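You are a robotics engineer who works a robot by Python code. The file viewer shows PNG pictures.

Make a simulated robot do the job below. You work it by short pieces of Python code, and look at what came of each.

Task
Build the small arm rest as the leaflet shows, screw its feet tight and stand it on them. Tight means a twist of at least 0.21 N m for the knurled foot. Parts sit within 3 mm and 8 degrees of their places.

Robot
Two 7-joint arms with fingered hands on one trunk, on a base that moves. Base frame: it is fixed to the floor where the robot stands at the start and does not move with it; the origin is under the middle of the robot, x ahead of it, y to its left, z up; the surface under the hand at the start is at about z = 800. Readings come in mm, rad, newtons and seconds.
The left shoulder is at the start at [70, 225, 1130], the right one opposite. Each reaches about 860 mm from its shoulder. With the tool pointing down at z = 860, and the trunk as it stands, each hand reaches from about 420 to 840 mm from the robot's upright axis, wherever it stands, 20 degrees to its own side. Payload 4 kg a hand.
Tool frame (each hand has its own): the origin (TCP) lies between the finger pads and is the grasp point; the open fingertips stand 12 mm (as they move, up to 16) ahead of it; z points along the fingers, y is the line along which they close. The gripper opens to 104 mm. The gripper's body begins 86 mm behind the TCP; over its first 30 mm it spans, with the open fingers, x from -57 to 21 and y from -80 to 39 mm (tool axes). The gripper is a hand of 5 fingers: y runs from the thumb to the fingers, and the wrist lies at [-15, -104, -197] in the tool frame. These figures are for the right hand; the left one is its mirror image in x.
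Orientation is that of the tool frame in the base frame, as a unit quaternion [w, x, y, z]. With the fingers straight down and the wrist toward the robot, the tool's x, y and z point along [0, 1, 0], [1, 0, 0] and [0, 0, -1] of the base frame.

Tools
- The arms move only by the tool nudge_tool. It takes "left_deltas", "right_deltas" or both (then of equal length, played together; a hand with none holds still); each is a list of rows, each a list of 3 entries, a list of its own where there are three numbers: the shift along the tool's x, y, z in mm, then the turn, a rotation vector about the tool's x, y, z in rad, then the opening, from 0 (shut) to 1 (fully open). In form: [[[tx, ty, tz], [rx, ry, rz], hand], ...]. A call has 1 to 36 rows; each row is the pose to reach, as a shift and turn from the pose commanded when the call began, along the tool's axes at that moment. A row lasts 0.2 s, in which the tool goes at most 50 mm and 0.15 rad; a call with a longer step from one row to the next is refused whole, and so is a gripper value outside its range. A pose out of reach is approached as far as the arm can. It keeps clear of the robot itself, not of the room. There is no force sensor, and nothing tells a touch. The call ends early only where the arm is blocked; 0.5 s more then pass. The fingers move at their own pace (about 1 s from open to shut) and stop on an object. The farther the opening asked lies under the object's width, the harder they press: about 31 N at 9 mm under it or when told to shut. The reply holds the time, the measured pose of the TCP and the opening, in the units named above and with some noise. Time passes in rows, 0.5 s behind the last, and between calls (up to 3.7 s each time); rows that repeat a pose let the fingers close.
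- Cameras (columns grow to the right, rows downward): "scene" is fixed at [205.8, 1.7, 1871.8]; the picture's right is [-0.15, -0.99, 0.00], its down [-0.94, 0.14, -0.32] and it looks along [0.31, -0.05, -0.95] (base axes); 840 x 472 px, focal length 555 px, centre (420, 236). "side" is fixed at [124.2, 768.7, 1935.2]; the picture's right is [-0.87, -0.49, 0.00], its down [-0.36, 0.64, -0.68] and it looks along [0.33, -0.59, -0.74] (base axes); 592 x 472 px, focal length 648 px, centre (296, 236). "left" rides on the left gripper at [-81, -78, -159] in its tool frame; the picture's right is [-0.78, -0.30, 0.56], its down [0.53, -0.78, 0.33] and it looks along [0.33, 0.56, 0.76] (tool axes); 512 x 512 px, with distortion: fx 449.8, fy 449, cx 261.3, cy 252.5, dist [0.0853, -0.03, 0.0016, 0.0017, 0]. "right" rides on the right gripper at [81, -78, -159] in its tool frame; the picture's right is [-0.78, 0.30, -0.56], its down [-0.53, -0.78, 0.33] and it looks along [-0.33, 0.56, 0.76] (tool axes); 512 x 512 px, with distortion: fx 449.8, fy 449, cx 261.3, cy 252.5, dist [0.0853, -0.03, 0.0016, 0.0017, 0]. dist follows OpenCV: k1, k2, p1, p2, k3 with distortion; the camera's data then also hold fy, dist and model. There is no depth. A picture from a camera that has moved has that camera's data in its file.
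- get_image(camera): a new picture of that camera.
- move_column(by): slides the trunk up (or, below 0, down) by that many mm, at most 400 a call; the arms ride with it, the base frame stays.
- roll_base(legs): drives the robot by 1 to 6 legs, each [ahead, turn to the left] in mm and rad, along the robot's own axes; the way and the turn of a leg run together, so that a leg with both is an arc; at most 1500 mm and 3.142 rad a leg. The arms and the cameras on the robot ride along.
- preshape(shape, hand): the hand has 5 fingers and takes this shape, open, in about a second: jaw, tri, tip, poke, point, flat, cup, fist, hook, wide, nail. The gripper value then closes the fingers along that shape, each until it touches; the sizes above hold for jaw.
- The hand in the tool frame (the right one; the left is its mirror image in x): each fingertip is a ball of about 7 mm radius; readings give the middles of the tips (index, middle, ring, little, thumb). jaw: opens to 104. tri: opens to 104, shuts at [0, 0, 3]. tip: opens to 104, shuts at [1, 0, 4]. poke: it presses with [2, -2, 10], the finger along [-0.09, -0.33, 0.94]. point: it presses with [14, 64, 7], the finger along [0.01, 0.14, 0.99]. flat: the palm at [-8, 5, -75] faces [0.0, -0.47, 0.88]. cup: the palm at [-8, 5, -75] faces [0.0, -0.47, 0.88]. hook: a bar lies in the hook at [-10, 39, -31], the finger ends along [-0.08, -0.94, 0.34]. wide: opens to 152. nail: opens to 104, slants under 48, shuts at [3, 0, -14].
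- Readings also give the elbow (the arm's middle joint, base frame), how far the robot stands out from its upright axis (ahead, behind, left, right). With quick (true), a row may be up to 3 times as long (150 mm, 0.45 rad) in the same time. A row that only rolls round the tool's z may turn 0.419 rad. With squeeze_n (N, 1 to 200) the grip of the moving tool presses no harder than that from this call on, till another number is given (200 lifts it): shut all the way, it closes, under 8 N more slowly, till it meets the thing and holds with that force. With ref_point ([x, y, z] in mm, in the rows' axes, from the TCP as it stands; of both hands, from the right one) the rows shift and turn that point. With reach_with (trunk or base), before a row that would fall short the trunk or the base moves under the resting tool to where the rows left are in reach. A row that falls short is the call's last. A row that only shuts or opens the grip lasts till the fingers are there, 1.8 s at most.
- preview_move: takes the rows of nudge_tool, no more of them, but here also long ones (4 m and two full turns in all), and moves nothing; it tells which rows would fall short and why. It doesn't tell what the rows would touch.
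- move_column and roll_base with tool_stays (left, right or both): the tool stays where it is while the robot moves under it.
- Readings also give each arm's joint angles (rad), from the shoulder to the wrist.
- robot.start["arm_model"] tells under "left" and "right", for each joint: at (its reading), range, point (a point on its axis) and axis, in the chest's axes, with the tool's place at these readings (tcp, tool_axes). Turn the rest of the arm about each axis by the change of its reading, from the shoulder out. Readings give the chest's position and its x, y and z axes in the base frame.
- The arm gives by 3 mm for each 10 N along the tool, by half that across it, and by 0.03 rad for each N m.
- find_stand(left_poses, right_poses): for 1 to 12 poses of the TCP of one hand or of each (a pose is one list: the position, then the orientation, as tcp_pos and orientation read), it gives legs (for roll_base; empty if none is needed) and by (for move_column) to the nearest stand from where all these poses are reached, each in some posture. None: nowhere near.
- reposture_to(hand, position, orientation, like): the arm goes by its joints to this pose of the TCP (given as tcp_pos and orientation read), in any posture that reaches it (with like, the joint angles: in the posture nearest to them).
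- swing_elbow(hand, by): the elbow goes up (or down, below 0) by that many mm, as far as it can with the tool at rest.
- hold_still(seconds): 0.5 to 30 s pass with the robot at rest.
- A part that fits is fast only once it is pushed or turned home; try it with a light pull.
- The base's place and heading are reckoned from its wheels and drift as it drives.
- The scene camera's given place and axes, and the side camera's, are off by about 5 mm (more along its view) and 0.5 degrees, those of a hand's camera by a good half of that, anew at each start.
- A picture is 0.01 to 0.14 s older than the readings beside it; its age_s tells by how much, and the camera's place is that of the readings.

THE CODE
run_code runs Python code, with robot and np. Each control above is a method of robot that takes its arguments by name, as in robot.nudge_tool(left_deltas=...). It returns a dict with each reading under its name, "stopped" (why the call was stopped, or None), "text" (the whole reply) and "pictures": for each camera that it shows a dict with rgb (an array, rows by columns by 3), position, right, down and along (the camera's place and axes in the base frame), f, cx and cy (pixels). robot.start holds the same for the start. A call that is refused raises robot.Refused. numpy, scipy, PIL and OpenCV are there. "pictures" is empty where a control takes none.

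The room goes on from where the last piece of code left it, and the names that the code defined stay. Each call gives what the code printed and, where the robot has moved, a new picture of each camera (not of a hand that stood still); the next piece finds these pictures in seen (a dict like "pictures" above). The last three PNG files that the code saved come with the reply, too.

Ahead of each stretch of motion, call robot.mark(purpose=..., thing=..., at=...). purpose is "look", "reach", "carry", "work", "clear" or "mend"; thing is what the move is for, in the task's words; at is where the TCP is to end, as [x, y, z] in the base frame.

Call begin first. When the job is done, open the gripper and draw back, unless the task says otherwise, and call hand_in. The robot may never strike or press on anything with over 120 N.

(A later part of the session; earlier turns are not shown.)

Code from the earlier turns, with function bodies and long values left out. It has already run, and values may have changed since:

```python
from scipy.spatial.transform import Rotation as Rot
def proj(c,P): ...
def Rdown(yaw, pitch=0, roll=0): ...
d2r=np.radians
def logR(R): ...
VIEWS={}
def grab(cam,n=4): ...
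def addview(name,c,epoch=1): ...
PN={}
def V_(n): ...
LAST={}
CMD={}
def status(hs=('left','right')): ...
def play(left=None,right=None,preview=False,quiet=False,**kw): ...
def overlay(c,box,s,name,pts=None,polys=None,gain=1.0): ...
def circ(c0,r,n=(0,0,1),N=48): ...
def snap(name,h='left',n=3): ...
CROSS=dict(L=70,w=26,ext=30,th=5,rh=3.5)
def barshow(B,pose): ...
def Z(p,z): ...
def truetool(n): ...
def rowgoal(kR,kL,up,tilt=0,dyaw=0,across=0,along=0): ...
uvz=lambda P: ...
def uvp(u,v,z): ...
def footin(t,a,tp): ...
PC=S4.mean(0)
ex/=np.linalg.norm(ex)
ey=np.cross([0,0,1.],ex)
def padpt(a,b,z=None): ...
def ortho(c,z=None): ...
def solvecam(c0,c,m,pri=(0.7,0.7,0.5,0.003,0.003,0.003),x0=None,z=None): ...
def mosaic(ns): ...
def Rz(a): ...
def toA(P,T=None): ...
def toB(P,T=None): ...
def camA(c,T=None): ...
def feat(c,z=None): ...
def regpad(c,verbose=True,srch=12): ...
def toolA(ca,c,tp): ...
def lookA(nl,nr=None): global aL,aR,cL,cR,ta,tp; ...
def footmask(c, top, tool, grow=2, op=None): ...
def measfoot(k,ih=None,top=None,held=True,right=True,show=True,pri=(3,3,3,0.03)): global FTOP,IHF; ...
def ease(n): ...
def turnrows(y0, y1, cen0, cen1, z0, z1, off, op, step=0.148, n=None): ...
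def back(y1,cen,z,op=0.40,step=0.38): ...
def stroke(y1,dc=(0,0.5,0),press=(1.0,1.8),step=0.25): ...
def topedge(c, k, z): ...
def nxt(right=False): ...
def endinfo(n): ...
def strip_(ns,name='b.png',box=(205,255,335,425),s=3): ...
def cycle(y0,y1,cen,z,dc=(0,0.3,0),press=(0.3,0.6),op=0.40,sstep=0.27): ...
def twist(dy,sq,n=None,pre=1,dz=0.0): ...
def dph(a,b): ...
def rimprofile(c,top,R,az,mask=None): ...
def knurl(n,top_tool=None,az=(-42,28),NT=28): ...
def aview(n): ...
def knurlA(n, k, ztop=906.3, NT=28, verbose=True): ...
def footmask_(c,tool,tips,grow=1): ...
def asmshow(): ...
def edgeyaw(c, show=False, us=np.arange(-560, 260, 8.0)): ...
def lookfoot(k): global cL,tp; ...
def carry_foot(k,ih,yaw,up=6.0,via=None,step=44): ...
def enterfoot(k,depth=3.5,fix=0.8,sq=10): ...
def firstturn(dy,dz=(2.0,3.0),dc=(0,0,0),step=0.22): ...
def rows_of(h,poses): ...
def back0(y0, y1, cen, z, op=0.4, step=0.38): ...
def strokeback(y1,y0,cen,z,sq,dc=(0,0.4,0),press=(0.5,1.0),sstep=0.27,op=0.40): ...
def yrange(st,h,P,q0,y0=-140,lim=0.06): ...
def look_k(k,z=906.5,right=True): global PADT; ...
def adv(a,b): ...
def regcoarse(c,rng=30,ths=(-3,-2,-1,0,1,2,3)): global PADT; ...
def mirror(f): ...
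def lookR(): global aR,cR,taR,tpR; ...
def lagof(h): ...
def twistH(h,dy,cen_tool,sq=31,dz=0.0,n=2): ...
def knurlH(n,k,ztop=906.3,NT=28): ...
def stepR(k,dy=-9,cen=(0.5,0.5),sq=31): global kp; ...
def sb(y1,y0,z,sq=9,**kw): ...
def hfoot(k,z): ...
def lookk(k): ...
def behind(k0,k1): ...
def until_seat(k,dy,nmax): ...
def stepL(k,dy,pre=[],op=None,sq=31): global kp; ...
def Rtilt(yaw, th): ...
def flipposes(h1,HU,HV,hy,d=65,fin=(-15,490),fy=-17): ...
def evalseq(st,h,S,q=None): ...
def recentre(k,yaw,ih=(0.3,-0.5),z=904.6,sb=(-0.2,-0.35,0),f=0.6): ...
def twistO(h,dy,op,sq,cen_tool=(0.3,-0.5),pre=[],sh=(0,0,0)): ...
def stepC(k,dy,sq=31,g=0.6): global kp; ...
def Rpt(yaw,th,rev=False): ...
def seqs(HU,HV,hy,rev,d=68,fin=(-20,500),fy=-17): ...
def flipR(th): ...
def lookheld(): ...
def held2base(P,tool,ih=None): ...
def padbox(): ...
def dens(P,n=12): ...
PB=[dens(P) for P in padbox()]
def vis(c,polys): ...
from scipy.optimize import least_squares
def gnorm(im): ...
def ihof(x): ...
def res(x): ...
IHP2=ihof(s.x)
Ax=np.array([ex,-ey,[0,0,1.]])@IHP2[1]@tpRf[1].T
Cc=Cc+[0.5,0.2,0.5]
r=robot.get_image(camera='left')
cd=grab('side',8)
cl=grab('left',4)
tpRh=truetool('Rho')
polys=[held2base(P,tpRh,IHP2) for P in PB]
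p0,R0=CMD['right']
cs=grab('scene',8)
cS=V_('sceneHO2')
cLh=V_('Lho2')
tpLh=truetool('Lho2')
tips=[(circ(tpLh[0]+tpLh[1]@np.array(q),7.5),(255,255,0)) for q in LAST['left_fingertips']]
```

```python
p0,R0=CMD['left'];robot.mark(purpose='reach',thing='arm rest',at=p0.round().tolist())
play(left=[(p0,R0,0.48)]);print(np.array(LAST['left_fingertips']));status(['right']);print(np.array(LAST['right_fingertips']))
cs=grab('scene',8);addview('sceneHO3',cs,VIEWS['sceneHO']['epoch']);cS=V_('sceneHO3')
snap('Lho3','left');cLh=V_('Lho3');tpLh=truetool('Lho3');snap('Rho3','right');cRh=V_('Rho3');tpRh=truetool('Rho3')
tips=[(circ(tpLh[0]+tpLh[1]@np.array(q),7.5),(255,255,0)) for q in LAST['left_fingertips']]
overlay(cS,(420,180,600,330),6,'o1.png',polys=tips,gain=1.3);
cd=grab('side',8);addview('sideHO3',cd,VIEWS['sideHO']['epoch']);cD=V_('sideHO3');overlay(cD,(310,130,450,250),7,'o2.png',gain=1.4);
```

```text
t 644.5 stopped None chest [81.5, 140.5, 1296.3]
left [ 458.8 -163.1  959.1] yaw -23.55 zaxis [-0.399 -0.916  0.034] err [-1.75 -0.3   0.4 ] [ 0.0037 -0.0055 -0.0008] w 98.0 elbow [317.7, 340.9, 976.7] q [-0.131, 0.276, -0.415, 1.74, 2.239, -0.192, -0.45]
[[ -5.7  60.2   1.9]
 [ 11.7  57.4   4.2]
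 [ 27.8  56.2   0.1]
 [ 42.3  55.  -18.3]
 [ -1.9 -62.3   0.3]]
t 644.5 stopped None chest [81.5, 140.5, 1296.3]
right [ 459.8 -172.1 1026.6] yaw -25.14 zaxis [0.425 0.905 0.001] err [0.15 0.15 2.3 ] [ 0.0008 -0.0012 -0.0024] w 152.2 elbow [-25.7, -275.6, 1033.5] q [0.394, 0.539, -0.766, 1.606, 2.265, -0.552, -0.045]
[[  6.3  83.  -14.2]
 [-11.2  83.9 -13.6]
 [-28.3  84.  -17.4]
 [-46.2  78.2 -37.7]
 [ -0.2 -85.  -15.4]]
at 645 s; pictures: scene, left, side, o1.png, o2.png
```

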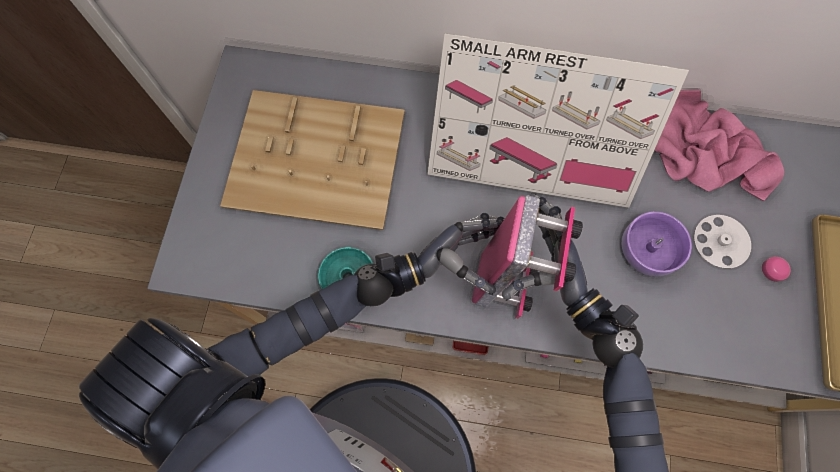

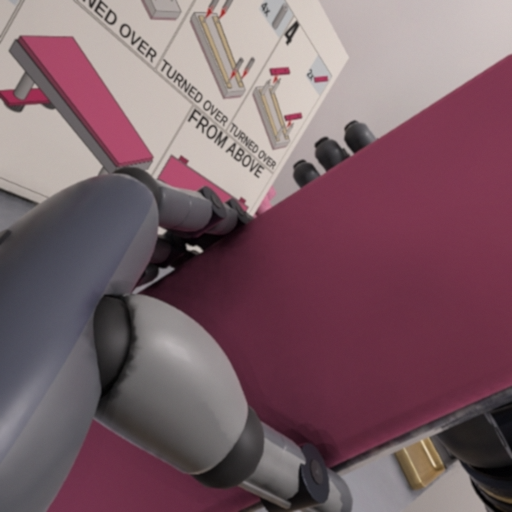

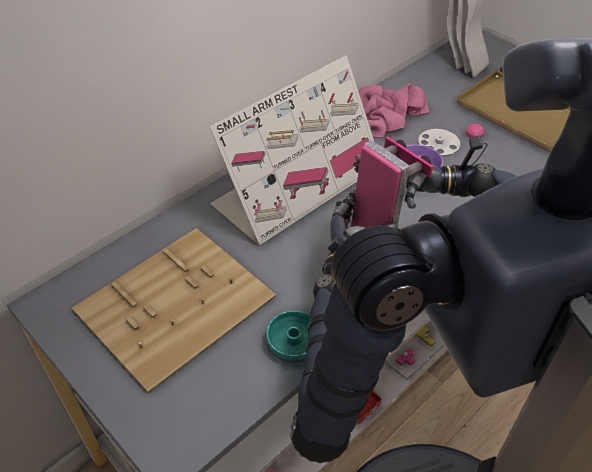

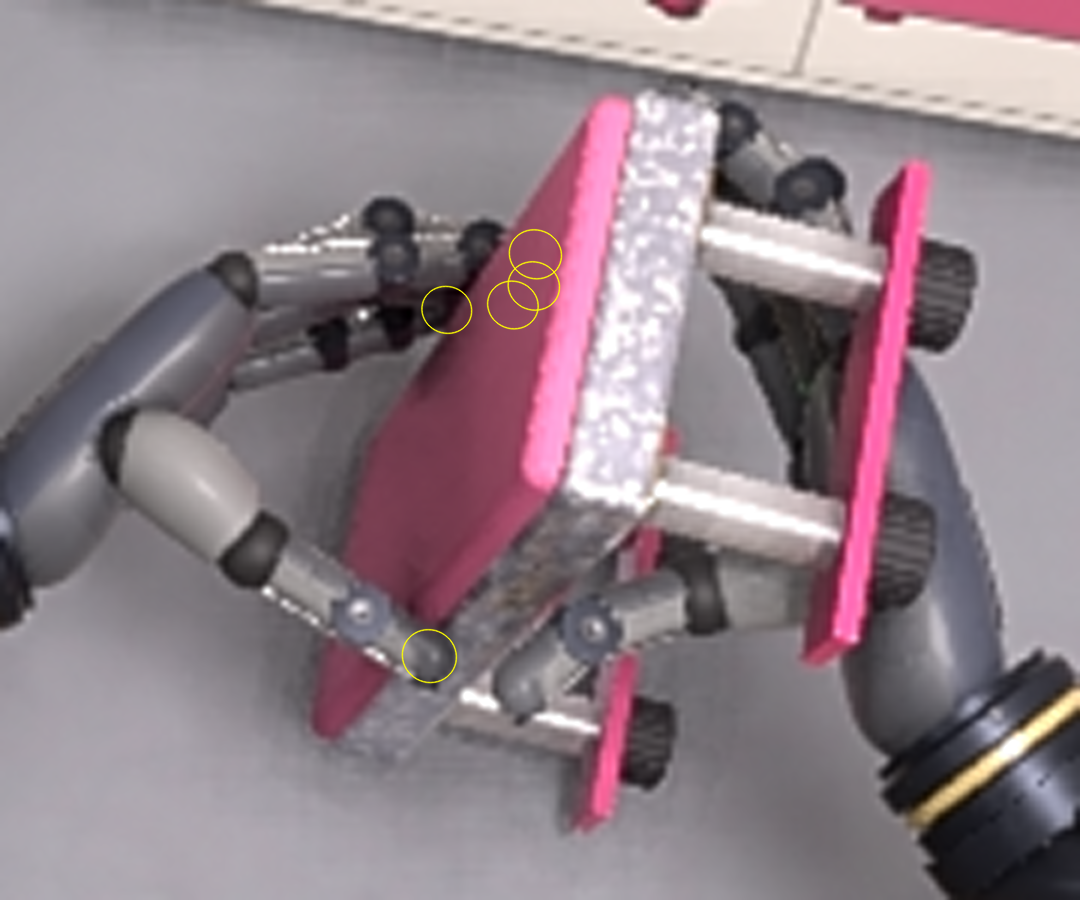

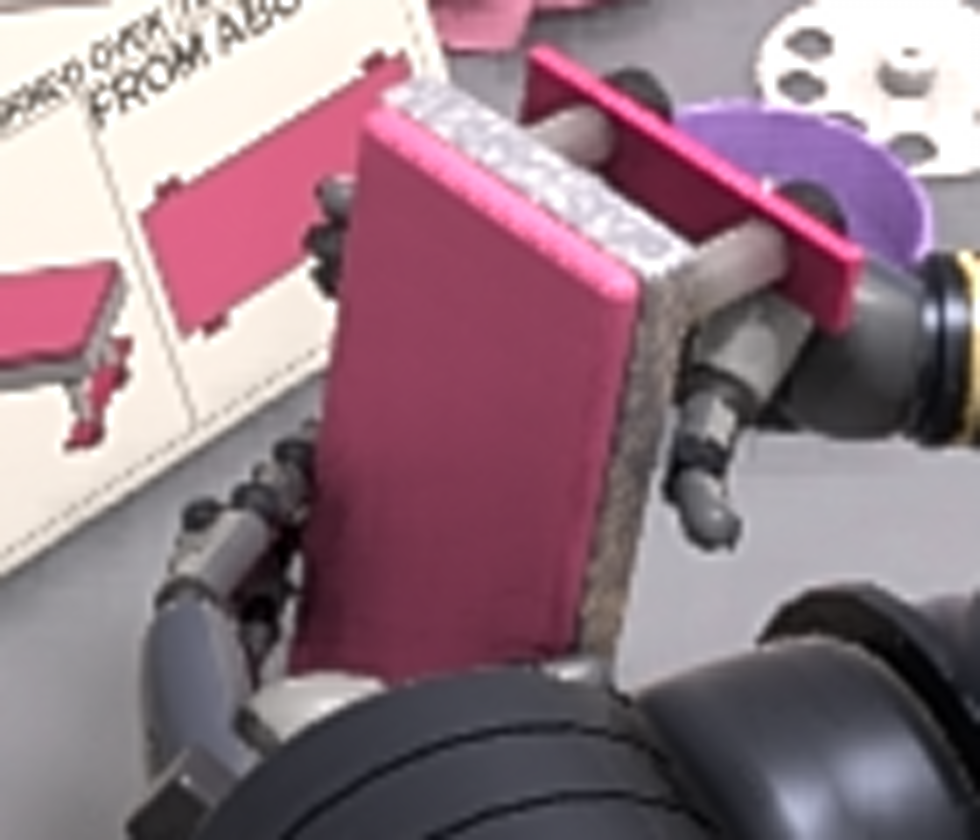

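```python
def ab(P): 
    d=np.asarray(P)-PC;return np.c_[d@ex,d@ey,np.asarray(P)[:,2]].round(1)
BL=barshow(CROSS,rowgoal('PNL','PFL',-8.3))[0];BL=BL[0] if isinstance(BL,tuple) else BL;print(ab(BL),CROSS)
cenP=padpt(0,0,815.8);AX0=np.array([ex,-ey,[0,0,1.]])
def padto(P,pose): return pose[0]+(np.asarray(P)-cenP)@AX0.T@pose[1]
def fitpose(obs,pose0,pri=(15,15,6,0.3)):
    def ps_(x): return (pose0[0]+x[:3],pose0[1]@Rot.from_rotvec(x[3:]).as_matrix().T)
    def res(x): return np.concatenate([(proj(c,padto(padpt(*X)[None],ps_(x)))[0]-np.array(uv))/sg for c,X,uv,sg in obs]+[x[:3]/pri[:3],x[3:]/pri[3]])
    s=least_squares(res,np.zeros(6),loss='soft_l1',x_scale=[1,1,1,.01,.01,.01]);print('res',s.fun[:-6].round(1));return ps_(s.x)
zs=lambda u,v:(420+u/6,180+v/6);zd=lambda u,v:(310+u/7,130+v/7)
bb=ab(BL);aT,aB,bN,bF=bb[:,0].max(),bb[:,0].min(),bb[:,1].max(),bb[:,1].min()
obs=[(cS,(148.5,-53.5,802.3),zs(600,95),0.7),(cS,(148.5,-53.5,829.3),zs(720,107),0.7),(cS,(148.5,53.5,802.3),zs(522,480),0.7),(cS,(148.5,53.5,829.3),zs(643,506),0.7),
(cS,(aT,bF,890.9),zs(932,165),0.5),(cS,(aT,bN,890.9),zs(860,643),0.5),(cS,(-aT,bN,890.9),zs(590,830),0.8),(cS,(-148.5,53.5,802.3),zs(313,728),0.8),
(cD,(148.5,-53.5,802.3),zd(366,118),0.7),(cD,(148.5,53.5,802.3),zd(618,303),0.7),(cD,(aT,bF,890.9),zd(546,44),0.6),(cD,(aT,bN,890.9),zd(862,255),0.6)]
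POSE=fitpose(obs,(Cc,Ax))
def inleft(pose,tool):
    c=tool[1].T@(pose[0]-tool[0]);M=pose[1]@tool[1];print('centre in hand',c.round(1),'axes',M.round(3).tolist())
    for nm,q in zip(('index','middle','ring','little','thumb'),LAST['left_fingertips']): print(' ',nm,(M@(np.array(q)-c)).round(1))
    return c,M
print(POSE[0],POSE[1].round(3));IHL=inleft(POSE,tpLh)
polys=[padto(P,POSE) for P in PB];print('lowest',min(P[:,2].min() for P in polys))
print('bar in right hand',((padto(BL,POSE)-tpRh[0])@tpRh[1]).round(1))
overlay(cS,(420,180,600,330),6,'o1.png',polys=polys+tips,gain=1.3);overlay(cLh,(0,0,512,512),2,'o2.png',polys=vis(cLh,polys),gain=1.6);overlay(cRh,(0,0,512,512),2,'o3.png',polys=vis(cRh,polys),gain=1.6);
```

```text
[[128.1  65.  890.9]
 [128.1  59.6 890.9]
 [128.   54.2 890.9]
 [128.   48.7 890.9]
 [128.   43.3 890.9]
 [128.   37.9 890.9]
 [128.   32.5 890.9]
 [128.   27.1 890.9]
 [128.   21.7 890.9]
 [128.   16.2 890.9]
 [128.   10.8 890.9]
 [128.    5.4 890.9]
 [128.   -0.  890.9]
 [128.   -5.4 890.9]
 [128.  -10.8 890.9]
 [128.  -16.3 890.9]
 [128.  -21.7 890.9]
 [128.  -27.1 890.9]
 [128.  -32.5 890.9]
 [128.  -37.9 890.9]
 [128.  -43.3 890.9]
 [128.  -48.8 890.9]
 [128.  -54.2 890.9]
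 [128.  -59.6 890.9]
 [128.  -65.  890.9]
 [128.  -65.  890.9]
 [126.9 -65.  890.9]
 [125.9 -65.  890.9]
 [124.8 -65.  890.9]
 [123.7 -65.  890.9]
 [122.6 -65.  890.9]
 [121.5 -65.  890.9]
 [120.4 -65.  890.9]
 [119.4 -65.  890.9]
 [118.3 -65.  890.9]
 [117.2 -65.  890.9]
 [116.1 -65.  890.9]
 [115.  -65.  890.9]
 [113.9 -65.  890.9]
 [112.9 -65.  890.9]
 [111.8 -65.  890.9]
 [110.7 -65.  890.9]
 [109.6 -65.  890.9]
 [108.5 -65.  890.9]
 [107.4 -65.  890.9]
 [106.4 -65.  890.9]
 [105.3 -65.  890.9]
 [104.2 -65.  890.9]
 [103.1 -65.  890.9]
 [102.  -65.  890.9]
 [102.  -65.  890.9]
 [102.  -59.6 890.9]
 [102.  -54.2 890.9]
 [102.  -48.7 890.9]
 [102.  -43.3 890.9]
 [102.  -37.9 890.9]
 [102.  -32.5 890.9]
 [102.  -27.1 890.9]
 [102.  -21.7 890.9]
 [102.  -16.2 890.9]
 [102.  -10.8 890.9]
 [102.   -5.4 890.9]
 [102.    0.  890.9]
 [102.    5.4 890.9]
 [102.   10.8 890.9]
 [102.   16.3 890.9]
 [102.   21.7 890.9]
 [102.   27.1 890.9]
 [102.   32.5 890.9]
 [102.   37.9 890.9]
 [102.   43.3 890.9]
 [102.   48.8 890.9]
 [102.   54.2 890.9]
 [102.1  59.6 890.9]
 [102.1  65.  890.9]
 [102.1  65.  890.9]
 [103.1  65.  890.9]
 [104.2  65.  890.9]
 [105.3  65.  890.9]
 [106.4  65.  890.9]
 [107.5  65.  890.9]
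 [108.6  65.  890.9]
 [109.6  65.  890.9]
 [110.7  65.  890.9]
 [111.8  65.  890.9]
 [112.9  65.  890.9]
 [114.   65.  890.9]
 [115.1  65.  890.9]
 [116.1  65.  890.9]
 [117.2  65.  890.9]
 [118.3  65.  890.9]
 [119.4  65.  890.9]
 [120.5  65.  890.9]
 [121.6  65.  890.9]
 [122.6  65.  890.9]
 [123.7  65.  890.9]
 [124.8  65.  890.9]
 [125.9  65.  890.9]
 [127.   65.  890.9]
 [128.1  65.  890.9]] {'L': 70, 'w': 26, 'ext': 30, 'th': 6.0, 'rh': 3.5, 'rb': 1.2}
res [ 2.8 -2.5 -0.9  1.2  1.9  0.5 -0.9  1.2  0.5 -0.3 -2.3 -0.3  0.  -0.2  0.6  1.6 -1.1 -2.6  1.5 -1.9 -0.9  0.2 -0.2  1.5]
[ 458.13 -167.47  949.36] [[-0.01 -0.08  1.  ]
 [ 0.93 -0.37 -0.02]
 [-0.37 -0.93 -0.08]]
centre in hand [9.1 0.1 4.2] axes [[-0.993, 0.018, 0.114], [0.014, 0.999, -0.033], [0.114, 0.031, 0.993]]
  index [15.5 59.9 -2.1]
  middle [-1.6 57.3  2. ]
  ring [-18.   56.4  -0.2]
  little [-34.6  56.  -16.9]
  thumb [  9.4 -62.4  -7.1]
lowest 797.5054219484107
bar in right hand [[ 46.8 -60.9 -85.2]
 [ 46.7 -55.5 -84.9]
 [ 46.6 -50.1 -84.6]
 [ 46.5 -44.7 -84.3]
 [ 46.4 -39.3 -84. ]
 [ 46.3 -33.9 -83.6]
 [ 46.2 -28.5 -83.3]
 [ 46.1 -23.1 -83. ]
 [ 45.9 -17.7 -82.7]
 [ 45.8 -12.3 -82.4]
 [ 45.7  -6.8 -82.1]
 [ 45.6  -1.4 -81.8]
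 [ 45.5   4.  -81.5]
 [ 45.4   9.4 -81.2]
 [ 45.3  14.8 -80.9]
 [ 45.2  20.2 -80.5]
 [ 45.1  25.6 -80.2]
 [ 44.9  31.  -79.9]
 [ 44.8  36.4 -79.6]
 [ 44.7  41.8 -79.3]
 [ 44.6  47.2 -79. ]
 [ 44.5  52.6 -78.7]
 [ 44.4  58.  -78.4]
 [ 44.3  63.4 -78.1]
 [ 44.2  68.8 -77.8]
 [ 44.2  68.8 -77.8]
 [ 43.1  68.8 -77.7]
 [ 42.   68.8 -77.6]
 [ 40.9  68.8 -77.5]
 [ 39.8  68.7 -77.4]
 [ 38.8  68.7 -77.3]
 [ 37.7  68.7 -77.3]
 [ 36.6  68.7 -77.2]
 [ 35.5  68.6 -77.1]
 [ 34.4  68.6 -77. ]
 [ 33.4  68.6 -76.9]
 [ 32.3  68.5 -76.8]
 [ 31.2  68.5 -76.8]
 [ 30.1  68.5 -76.7]
 [ 29.   68.5 -76.6]
 [ 28.   68.4 -76.5]
 [ 26.9  68.4 -76.4]
 [ 25.8  68.4 -76.3]
 [ 24.7  68.4 -76.3]
 [ 23.6  68.3 -76.2]
 [ 22.6  68.3 -76.1]
 [ 21.5  68.3 -76. ]
 [ 20.4  68.3 -75.9]
 [ 19.3  68.2 -75.8]
 [ 18.2  68.2 -75.8]
 [ 18.2  68.2 -75.8]
 [ 18.4  62.8 -76.1]
 [ 18.5  57.4 -76.4]
 [ 18.6  52.  -76.7]
 [ 18.7  46.6 -77. ]
 [ 18.8  41.2 -77.3]
 [ 18.9  35.8 -77.6]
 [ 19.   30.4 -77.9]
 [ 19.1  24.9 -78.2]
 [ 19.2  19.5 -78.5]
 [ 19.4  14.1 -78.9]
 [ 19.5   8.7 -79.2]
 [ 19.6   3.3 -79.5]
 [ 19.7  -2.1 -79.8]
 [ 19.8  -7.5 -80.1]
 [ 19.9 -12.9 -80.4]
 [ 20.  -18.3 -80.7]
 [ 20.1 -23.7 -81. ]
 [ 20.3 -29.1 -81.3]
 [ 20.4 -34.5 -81.7]
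 [ 20.5 -39.9 -82. ]
 [ 20.6 -45.3 -82.3]
 [ 20.7 -50.7 -82.6]
 [ 20.8 -56.2 -82.9]
 [ 20.9 -61.6 -83.2]
 [ 20.9 -61.6 -83.2]
 [ 22.  -61.5 -83.3]
 [ 23.1 -61.5 -83.4]
 [ 24.2 -61.5 -83.5]
 [ 25.2 -61.5 -83.5]
 [ 26.3 -61.4 -83.6]
 [ 27.4 -61.4 -83.7]
 [ 28.5 -61.4 -83.8]
 [ 29.6 -61.3 -83.9]
 [ 30.6 -61.3 -84. ]
 [ 31.7 -61.3 -84. ]
 [ 32.8 -61.3 -84.1]
 [ 33.9 -61.2 -84.2]
 [ 35.  -61.2 -84.3]
 [ 36.  -61.2 -84.4]
 [ 37.1 -61.2 -84.4]
 [ 38.2 -61.1 -84.5]
 [ 39.3 -61.1 -84.6]
 [ 40.4 -61.1 -84.7]
 [ 41.4 -61.  -84.8]
 [ 42.5 -61.  -84.9]
 [ 43.6 -61.  -84.9]
 [ 44.7 -61.  -85. ]
 [ 45.8 -60.9 -85.1]
 [ 46.8 -60.9 -85.2]]
at 645 s; pictures: o1.png, o2.png, o3.png
```

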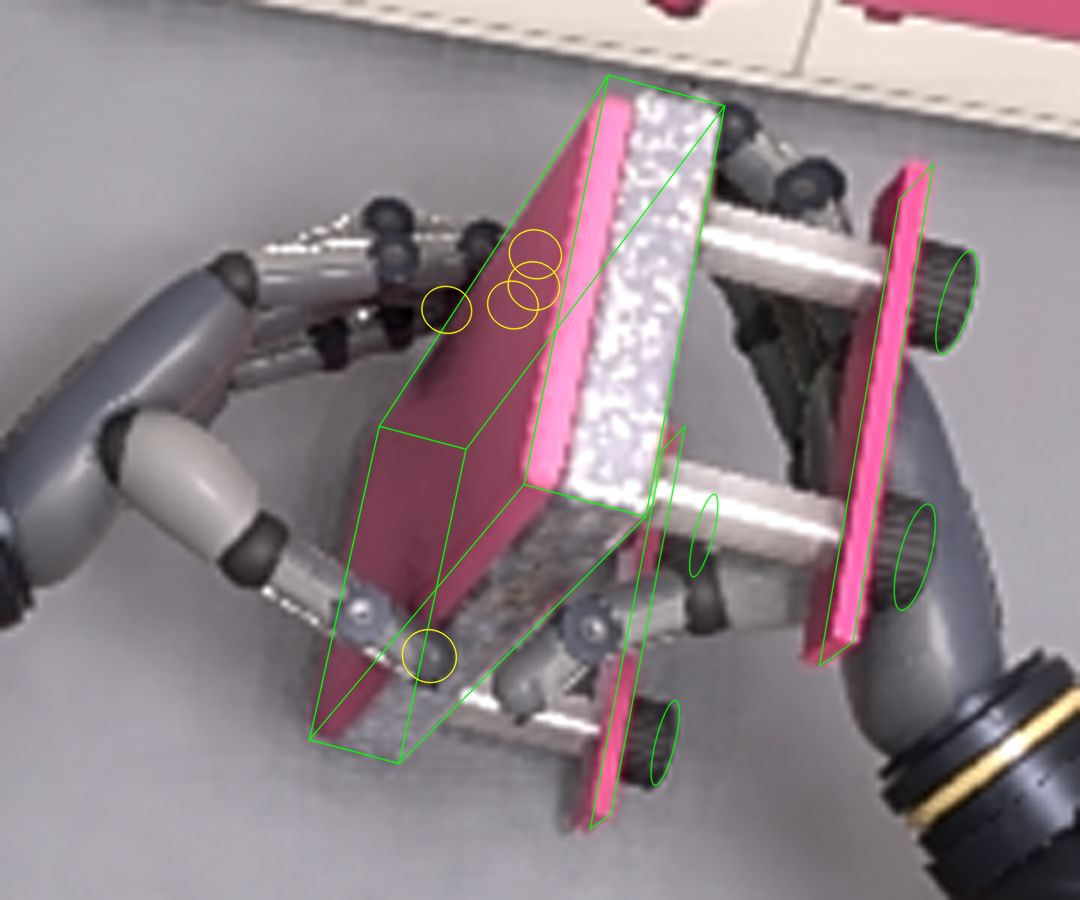

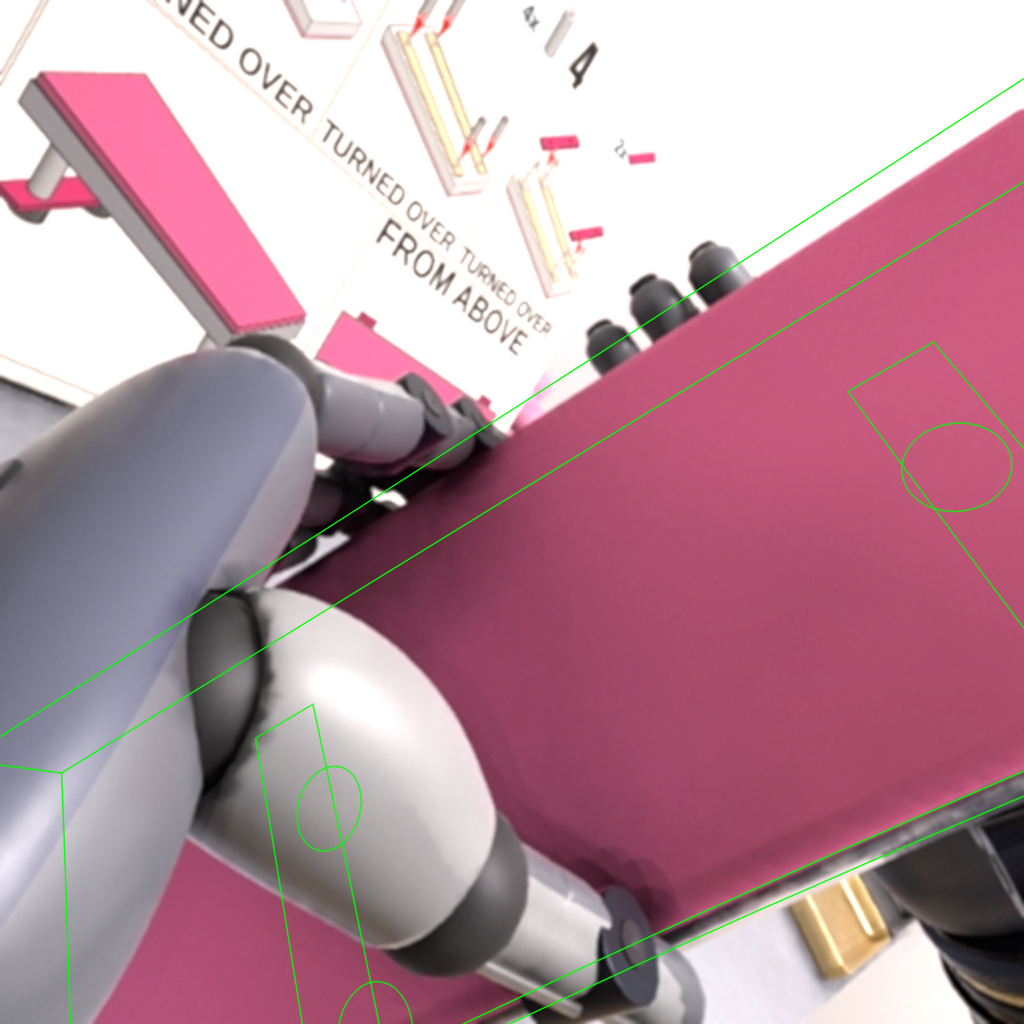

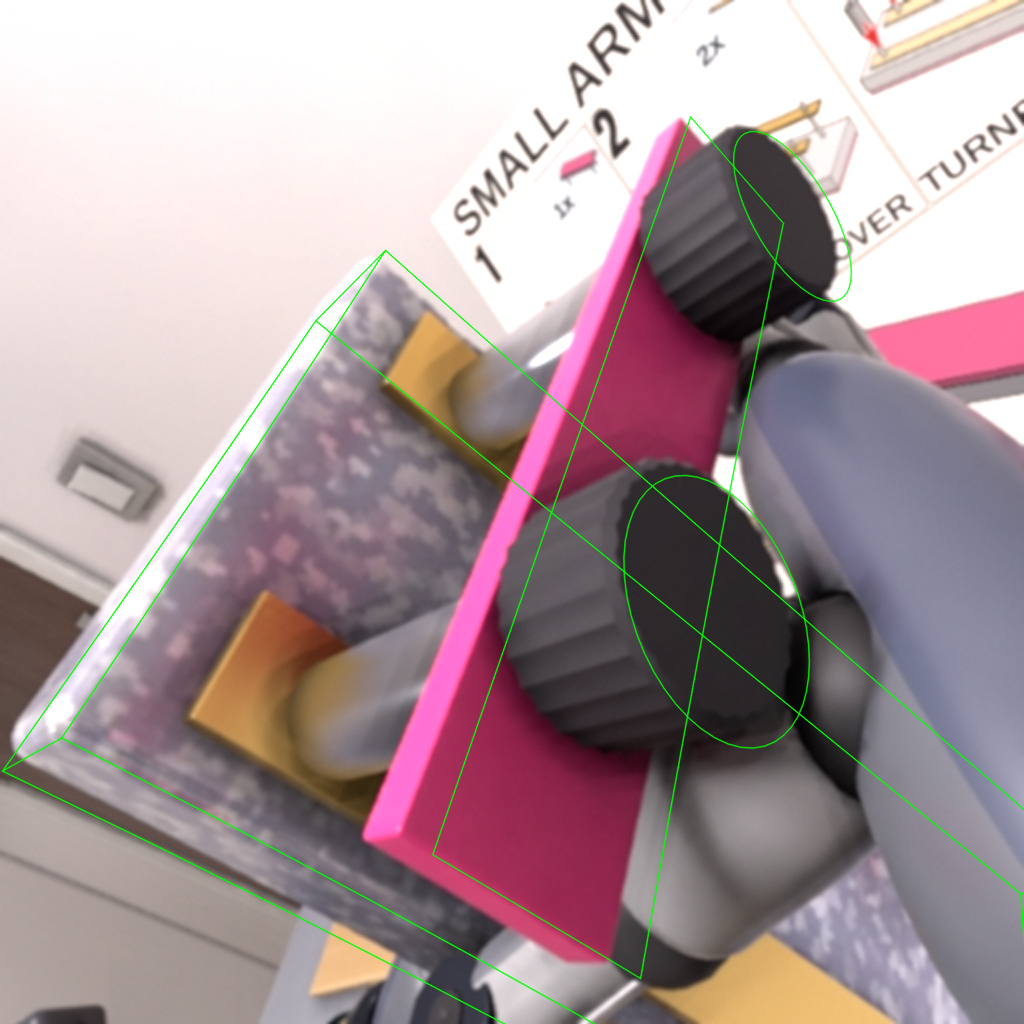

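```python
p0,R0=CMD['left'];robot.mark(purpose='carry',thing='arm rest',at=(p0+[0,0,14]).round().tolist())
play(left=[(p0+[0,0,z],R0,0.48) for z in(4,10,14)]);print(np.array(LAST['left_fingertips']))
c_prev=cLh
cs=grab('scene',8);addview('sceneHO4',cs,VIEWS['sceneHO']['epoch']);cS=V_('sceneHO4')
snap('Lho4','left');cLh=V_('Lho4');tpLh=truetool('Lho4')
def fromleft(ih,tool): return (tool[0]+tool[1]@ih[0],ih[1]@tool[1].T)
POSE=fromleft(IHL,tpLh);polys=[padto(P,POSE) for P in PB]
tips=[(circ(tpLh[0]+tpLh[1]@np.array(q),7.5),(255,255,0)) for q in LAST['left_fingertips']]
overlay(cS,(420,180,600,330),6,'o1.png',polys=polys+tips,gain=1.3);overlay(cLh,(0,0,512,512),2,'o2.png',polys=vis(cLh,polys),gain=1.6);
```

```text
t 646.3 stopped None chest [81.9, 140.4, 1296.3]
left [ 460.8 -164.4  972.6] yaw -23.37 zaxis [-0.396 -0.918  0.031] err [ 0.25 -1.6  -0.1 ] [0.0101 0.0004 0.0021] w 98.6 elbow [333.3, 350.4, 983.2] q [-0.106, 0.335, -0.469, 1.796, 2.238, -0.11, -0.391]
[[ -5.3  58.7   2.9]
 [ 11.7  57.4   4.2]
 [ 28.7  58.4   0.1]
 [ 43.4  56.4 -19.2]
 [  0.  -61.2   0.8]]
at 646 s; pictures: scene, left, side, o1.png, o2.png
```

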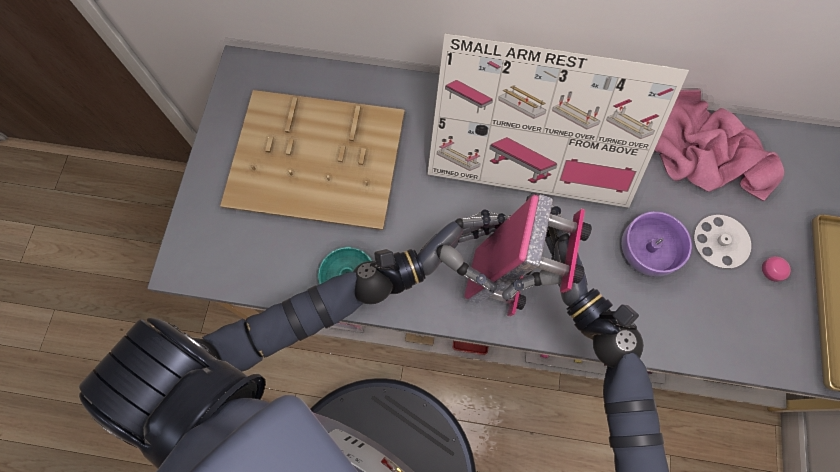

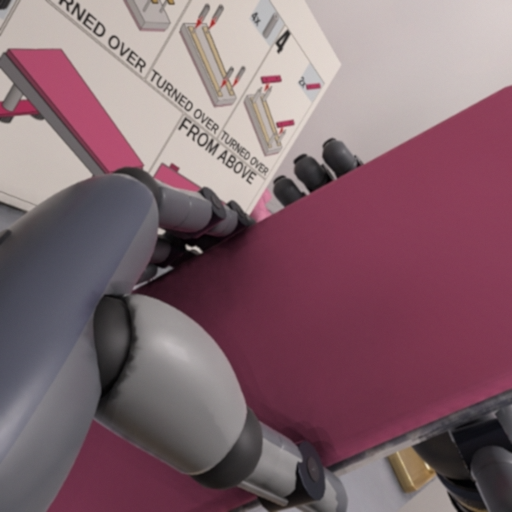

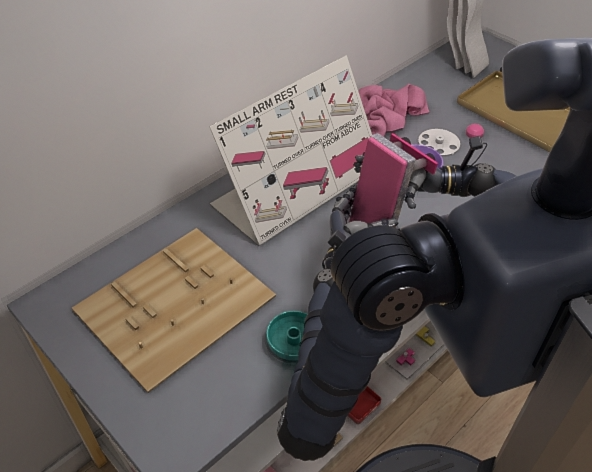

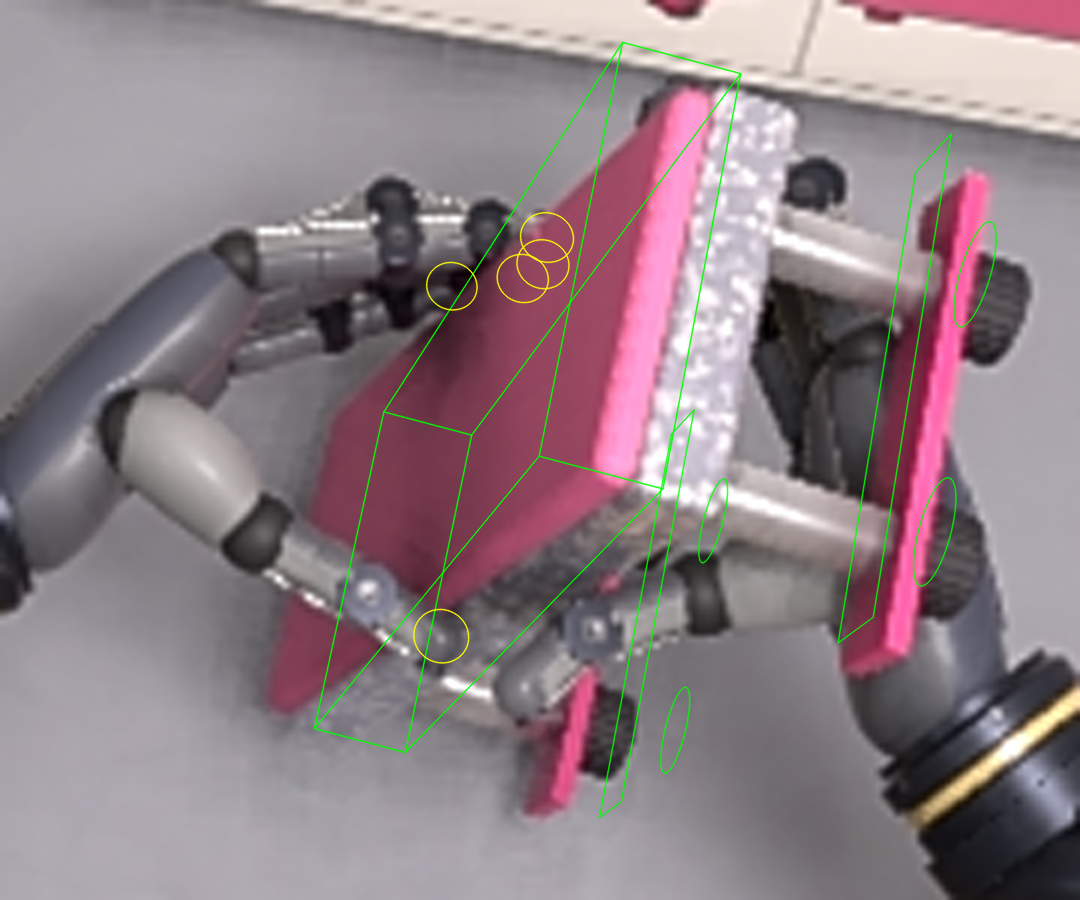

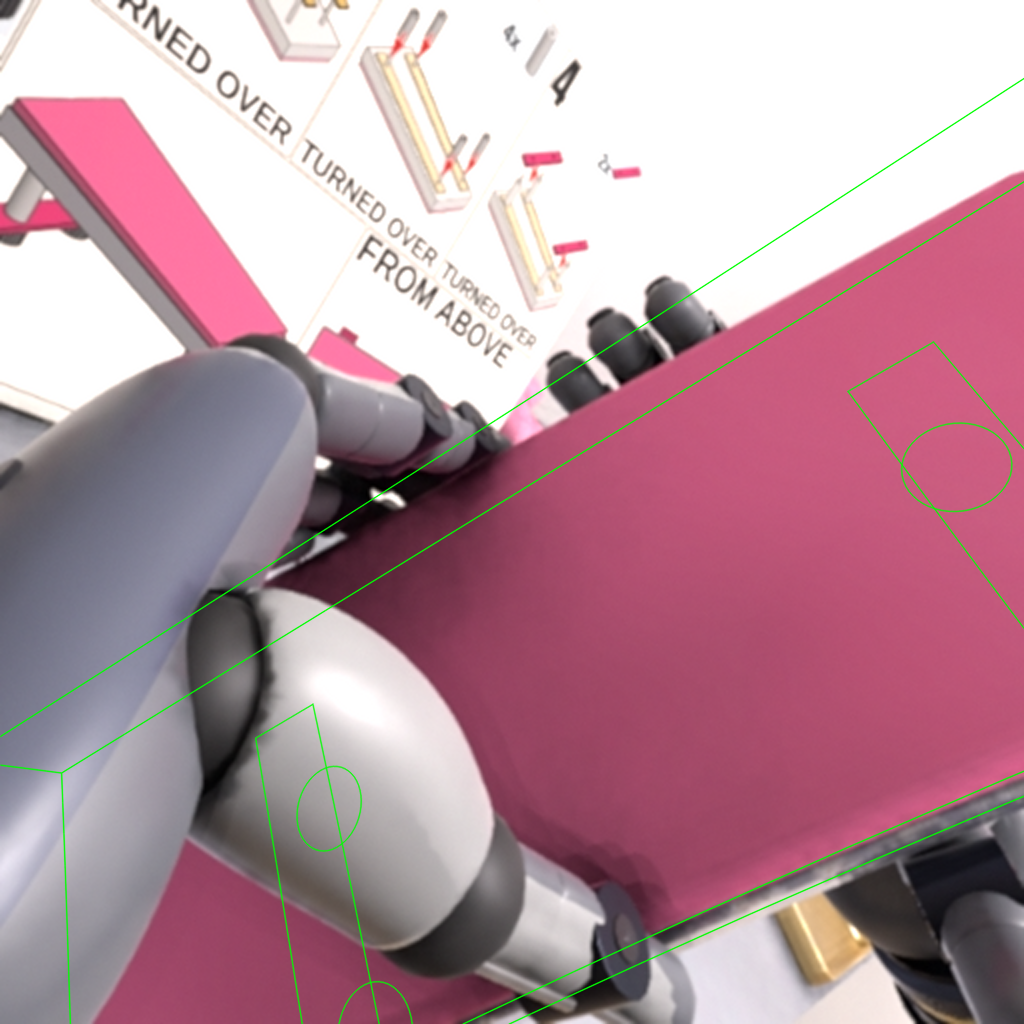

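```python
pL,RL=CMD['left'];pR,RR=CMD['right'];Rfin=Rdown(d2r(-19));Pfin=uvp(-20,500,950)
w=logR(RL.T@Rfin);tot=np.degrees(np.linalg.norm(w));print(tot)
angs=np.array([3,7,12,18,25,32,39,46,53,60,67,73,79,84,87,88.5]);fr=angs/88.5
psL=[]
for i,f in enumerate(fr):
    z=np.interp(f,[0,0.2,0.55,1],[pL[2],983,983,950]);psL.append((Z(pL+(Pfin-pL)*f,z),RL@Rot.from_rotvec(w*f).as_matrix(),0.48))
psR=[(pR-RR[:,2]*d+[0,0,dz],RR,1.0) for d,dz in((28,-1),(72,-3),(120,-5),(166,-6),(205,-6),(230,-6),(240,-6))]
r=play(left=psL,right=psR,preview=True)
# clearance of the swinging assembly from the table, for any lead of the pad up to 35 degrees
AP=np.vstack(PB)
for (p,R,o) in psL[::2]:
    lo=[]
    for lead in(0,13,25,35):
        c,M=IHL;Q=Rot.from_rotvec(np.array([0,1,0])*d2r(6.5-lead)*-1).as_matrix()
        pose=fromleft((Q@c,M@Q.T),(p,R));lo.append((round(padto(AP,pose)[:,2].min()),round(float(np.degrees(np.arcsin(-pose[1][2,2]))))))
    print(uvz(p).round(),lo)
```

```text
92.34318209083632
16 rows: every row is in reach
left fingertips at the last pose, as now bent (base frame): [[526.0, -190.0, 947.0], [530.0, -174.0, 946.0], [536.0, -159.0, 950.0], [540.0, -144.0, 969.0], [413.0, -146.0, 949.0]]
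right fingertips at the last pose, as now bent (base frame): [[427.0, -438.0, 1026.0], [428.0, -438.0, 1009.0], [427.0, -440.0, 992.0], [412.0, -457.0, 974.0], [275.0, -368.0, 1020.0]]
[-21. 488. 974.] [(814, 1), (814, 14), (809, 26), (807, 36)]
[-21. 490. 980.] [(819, 10), (815, 23), (812, 35), (815, 45)]
[-20. 491. 983.] [(818, 24), (815, 37), (820, 49), (830, 59)]
[-20. 493. 983.] [(815, 38), (822, 51), (836, 63), (852, 73)]
[-20. 495. 979.] [(820, 53), (836, 66), (857, 78), (879, 88)]
[-20. 497. 968.] [(827, 68), (851, 81), (866, 87), (847, 77)]
[-20. 499. 958.] [(839, 80), (855, 87), (833, 75), (819, 65)]
[-20. 500. 951.] [(851, 88), (832, 78), (814, 66), (804, 56)]
at 646 s; pictures: scene, side
```

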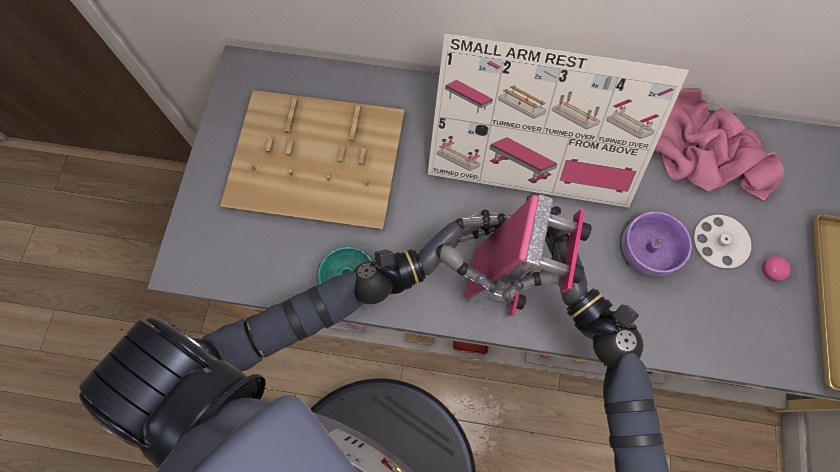

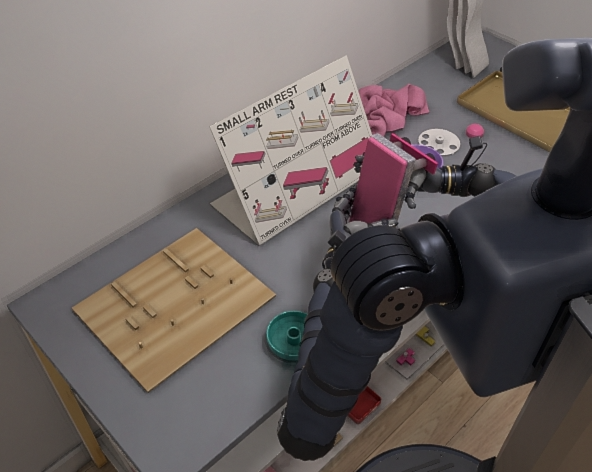

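```python
fr=np.array([3,7,12,18,25,32,39,46,53,60,66,71,74,75])/88.5
psL=[]
for i,f in enumerate(fr):
    z=np.interp(f,[0,0.2,0.5,0.85],[pL[2],983,983,952]);psL.append((Z(pL+(Pfin-pL)*f/fr[-1],z),RL@Rot.from_rotvec(w*f).as_matrix(),0.48))
robot.mark(purpose='carry',thing='arm rest',at=uvp(-20,500,895).round().tolist())
r=play(left=psL,right=psR);print(np.array(LAST['left_fingertips']))
def lookpad(tag):
    global cS,cD,cLh,tpLh,cRh,tpRh,polys
    addview('scene'+tag,grab('scene',8),VIEWS['sceneHO']['epoch']);cS=V_('scene'+tag)
    addview('side'+tag,grab('side',8),VIEWS['sideHO']['epoch']);cD=V_('side'+tag)
    snap('L'+tag,'left');cLh=V_('L'+tag);tpLh=truetool('L'+tag);snap('R'+tag,'right');cRh=V_('R'+tag);tpRh=truetool('R'+tag)
lookpad('HO5')
c,M=IHL;Q=Rot.from_rotvec(np.array([0,1,0])*d2r(6.5)).as_matrix();IHL2=(Q@c,M@Q.T)
POSE=fromleft(IHL2,tpLh);polys=[padto(P,POSE) for P in PB];print(POSE[1].round(3))
overlay(cS,(380,170,620,340),5,'o1.png',polys=polys,gain=1.2);overlay(cD,(290,150,470,310),6,'o2.png',polys=polys,gain=1.3);overlay(cRh,(0,0,512,512),2,'o3.png',polys=vis(cRh,polys),gain=1.3);
```

```text
t 650.9 stopped None chest [81.2, 140.8, 1295.2]
left [ 471.6 -168.   952.1] yaw -19.70 zaxis [-0.095 -0.227 -0.969] err [-0.54 -2.38 -0.13] [-0.0015  0.004  -0.003 ] w 98.6 elbow [430.3, 204.2, 1008.0] q [0.436, 0.209, -0.817, 1.97, -0.056, -1.684, 1.283]
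right [ 357.7 -388.5 1019.6] yaw -25.00 zaxis [0.423 0.906 0.003] err [-0.52  1.26  1.3 ] [ 0.0031  0.0003 -0.    ] w 152.2 elbow [-42.3, -317.6, 1072.4] q [0.499, 0.681, -0.487, 1.08, 2.452, -1.192, -0.19]
[[ -5.3  57.6   3.2]
 [ 10.7  56.7   3.7]
 [ 26.4  57.2   1.6]
 [ 43.4  54.7 -19.2]
 [ -1.2 -61.7   0.4]]
[[-0.32 -0.95  0.02]
 [ 0.95 -0.32  0.02]
 [ 0.01 -0.03 -1.  ]]
at 651 s; pictures: scene, right, left, side, o1.png, o2.png, o3.png
```

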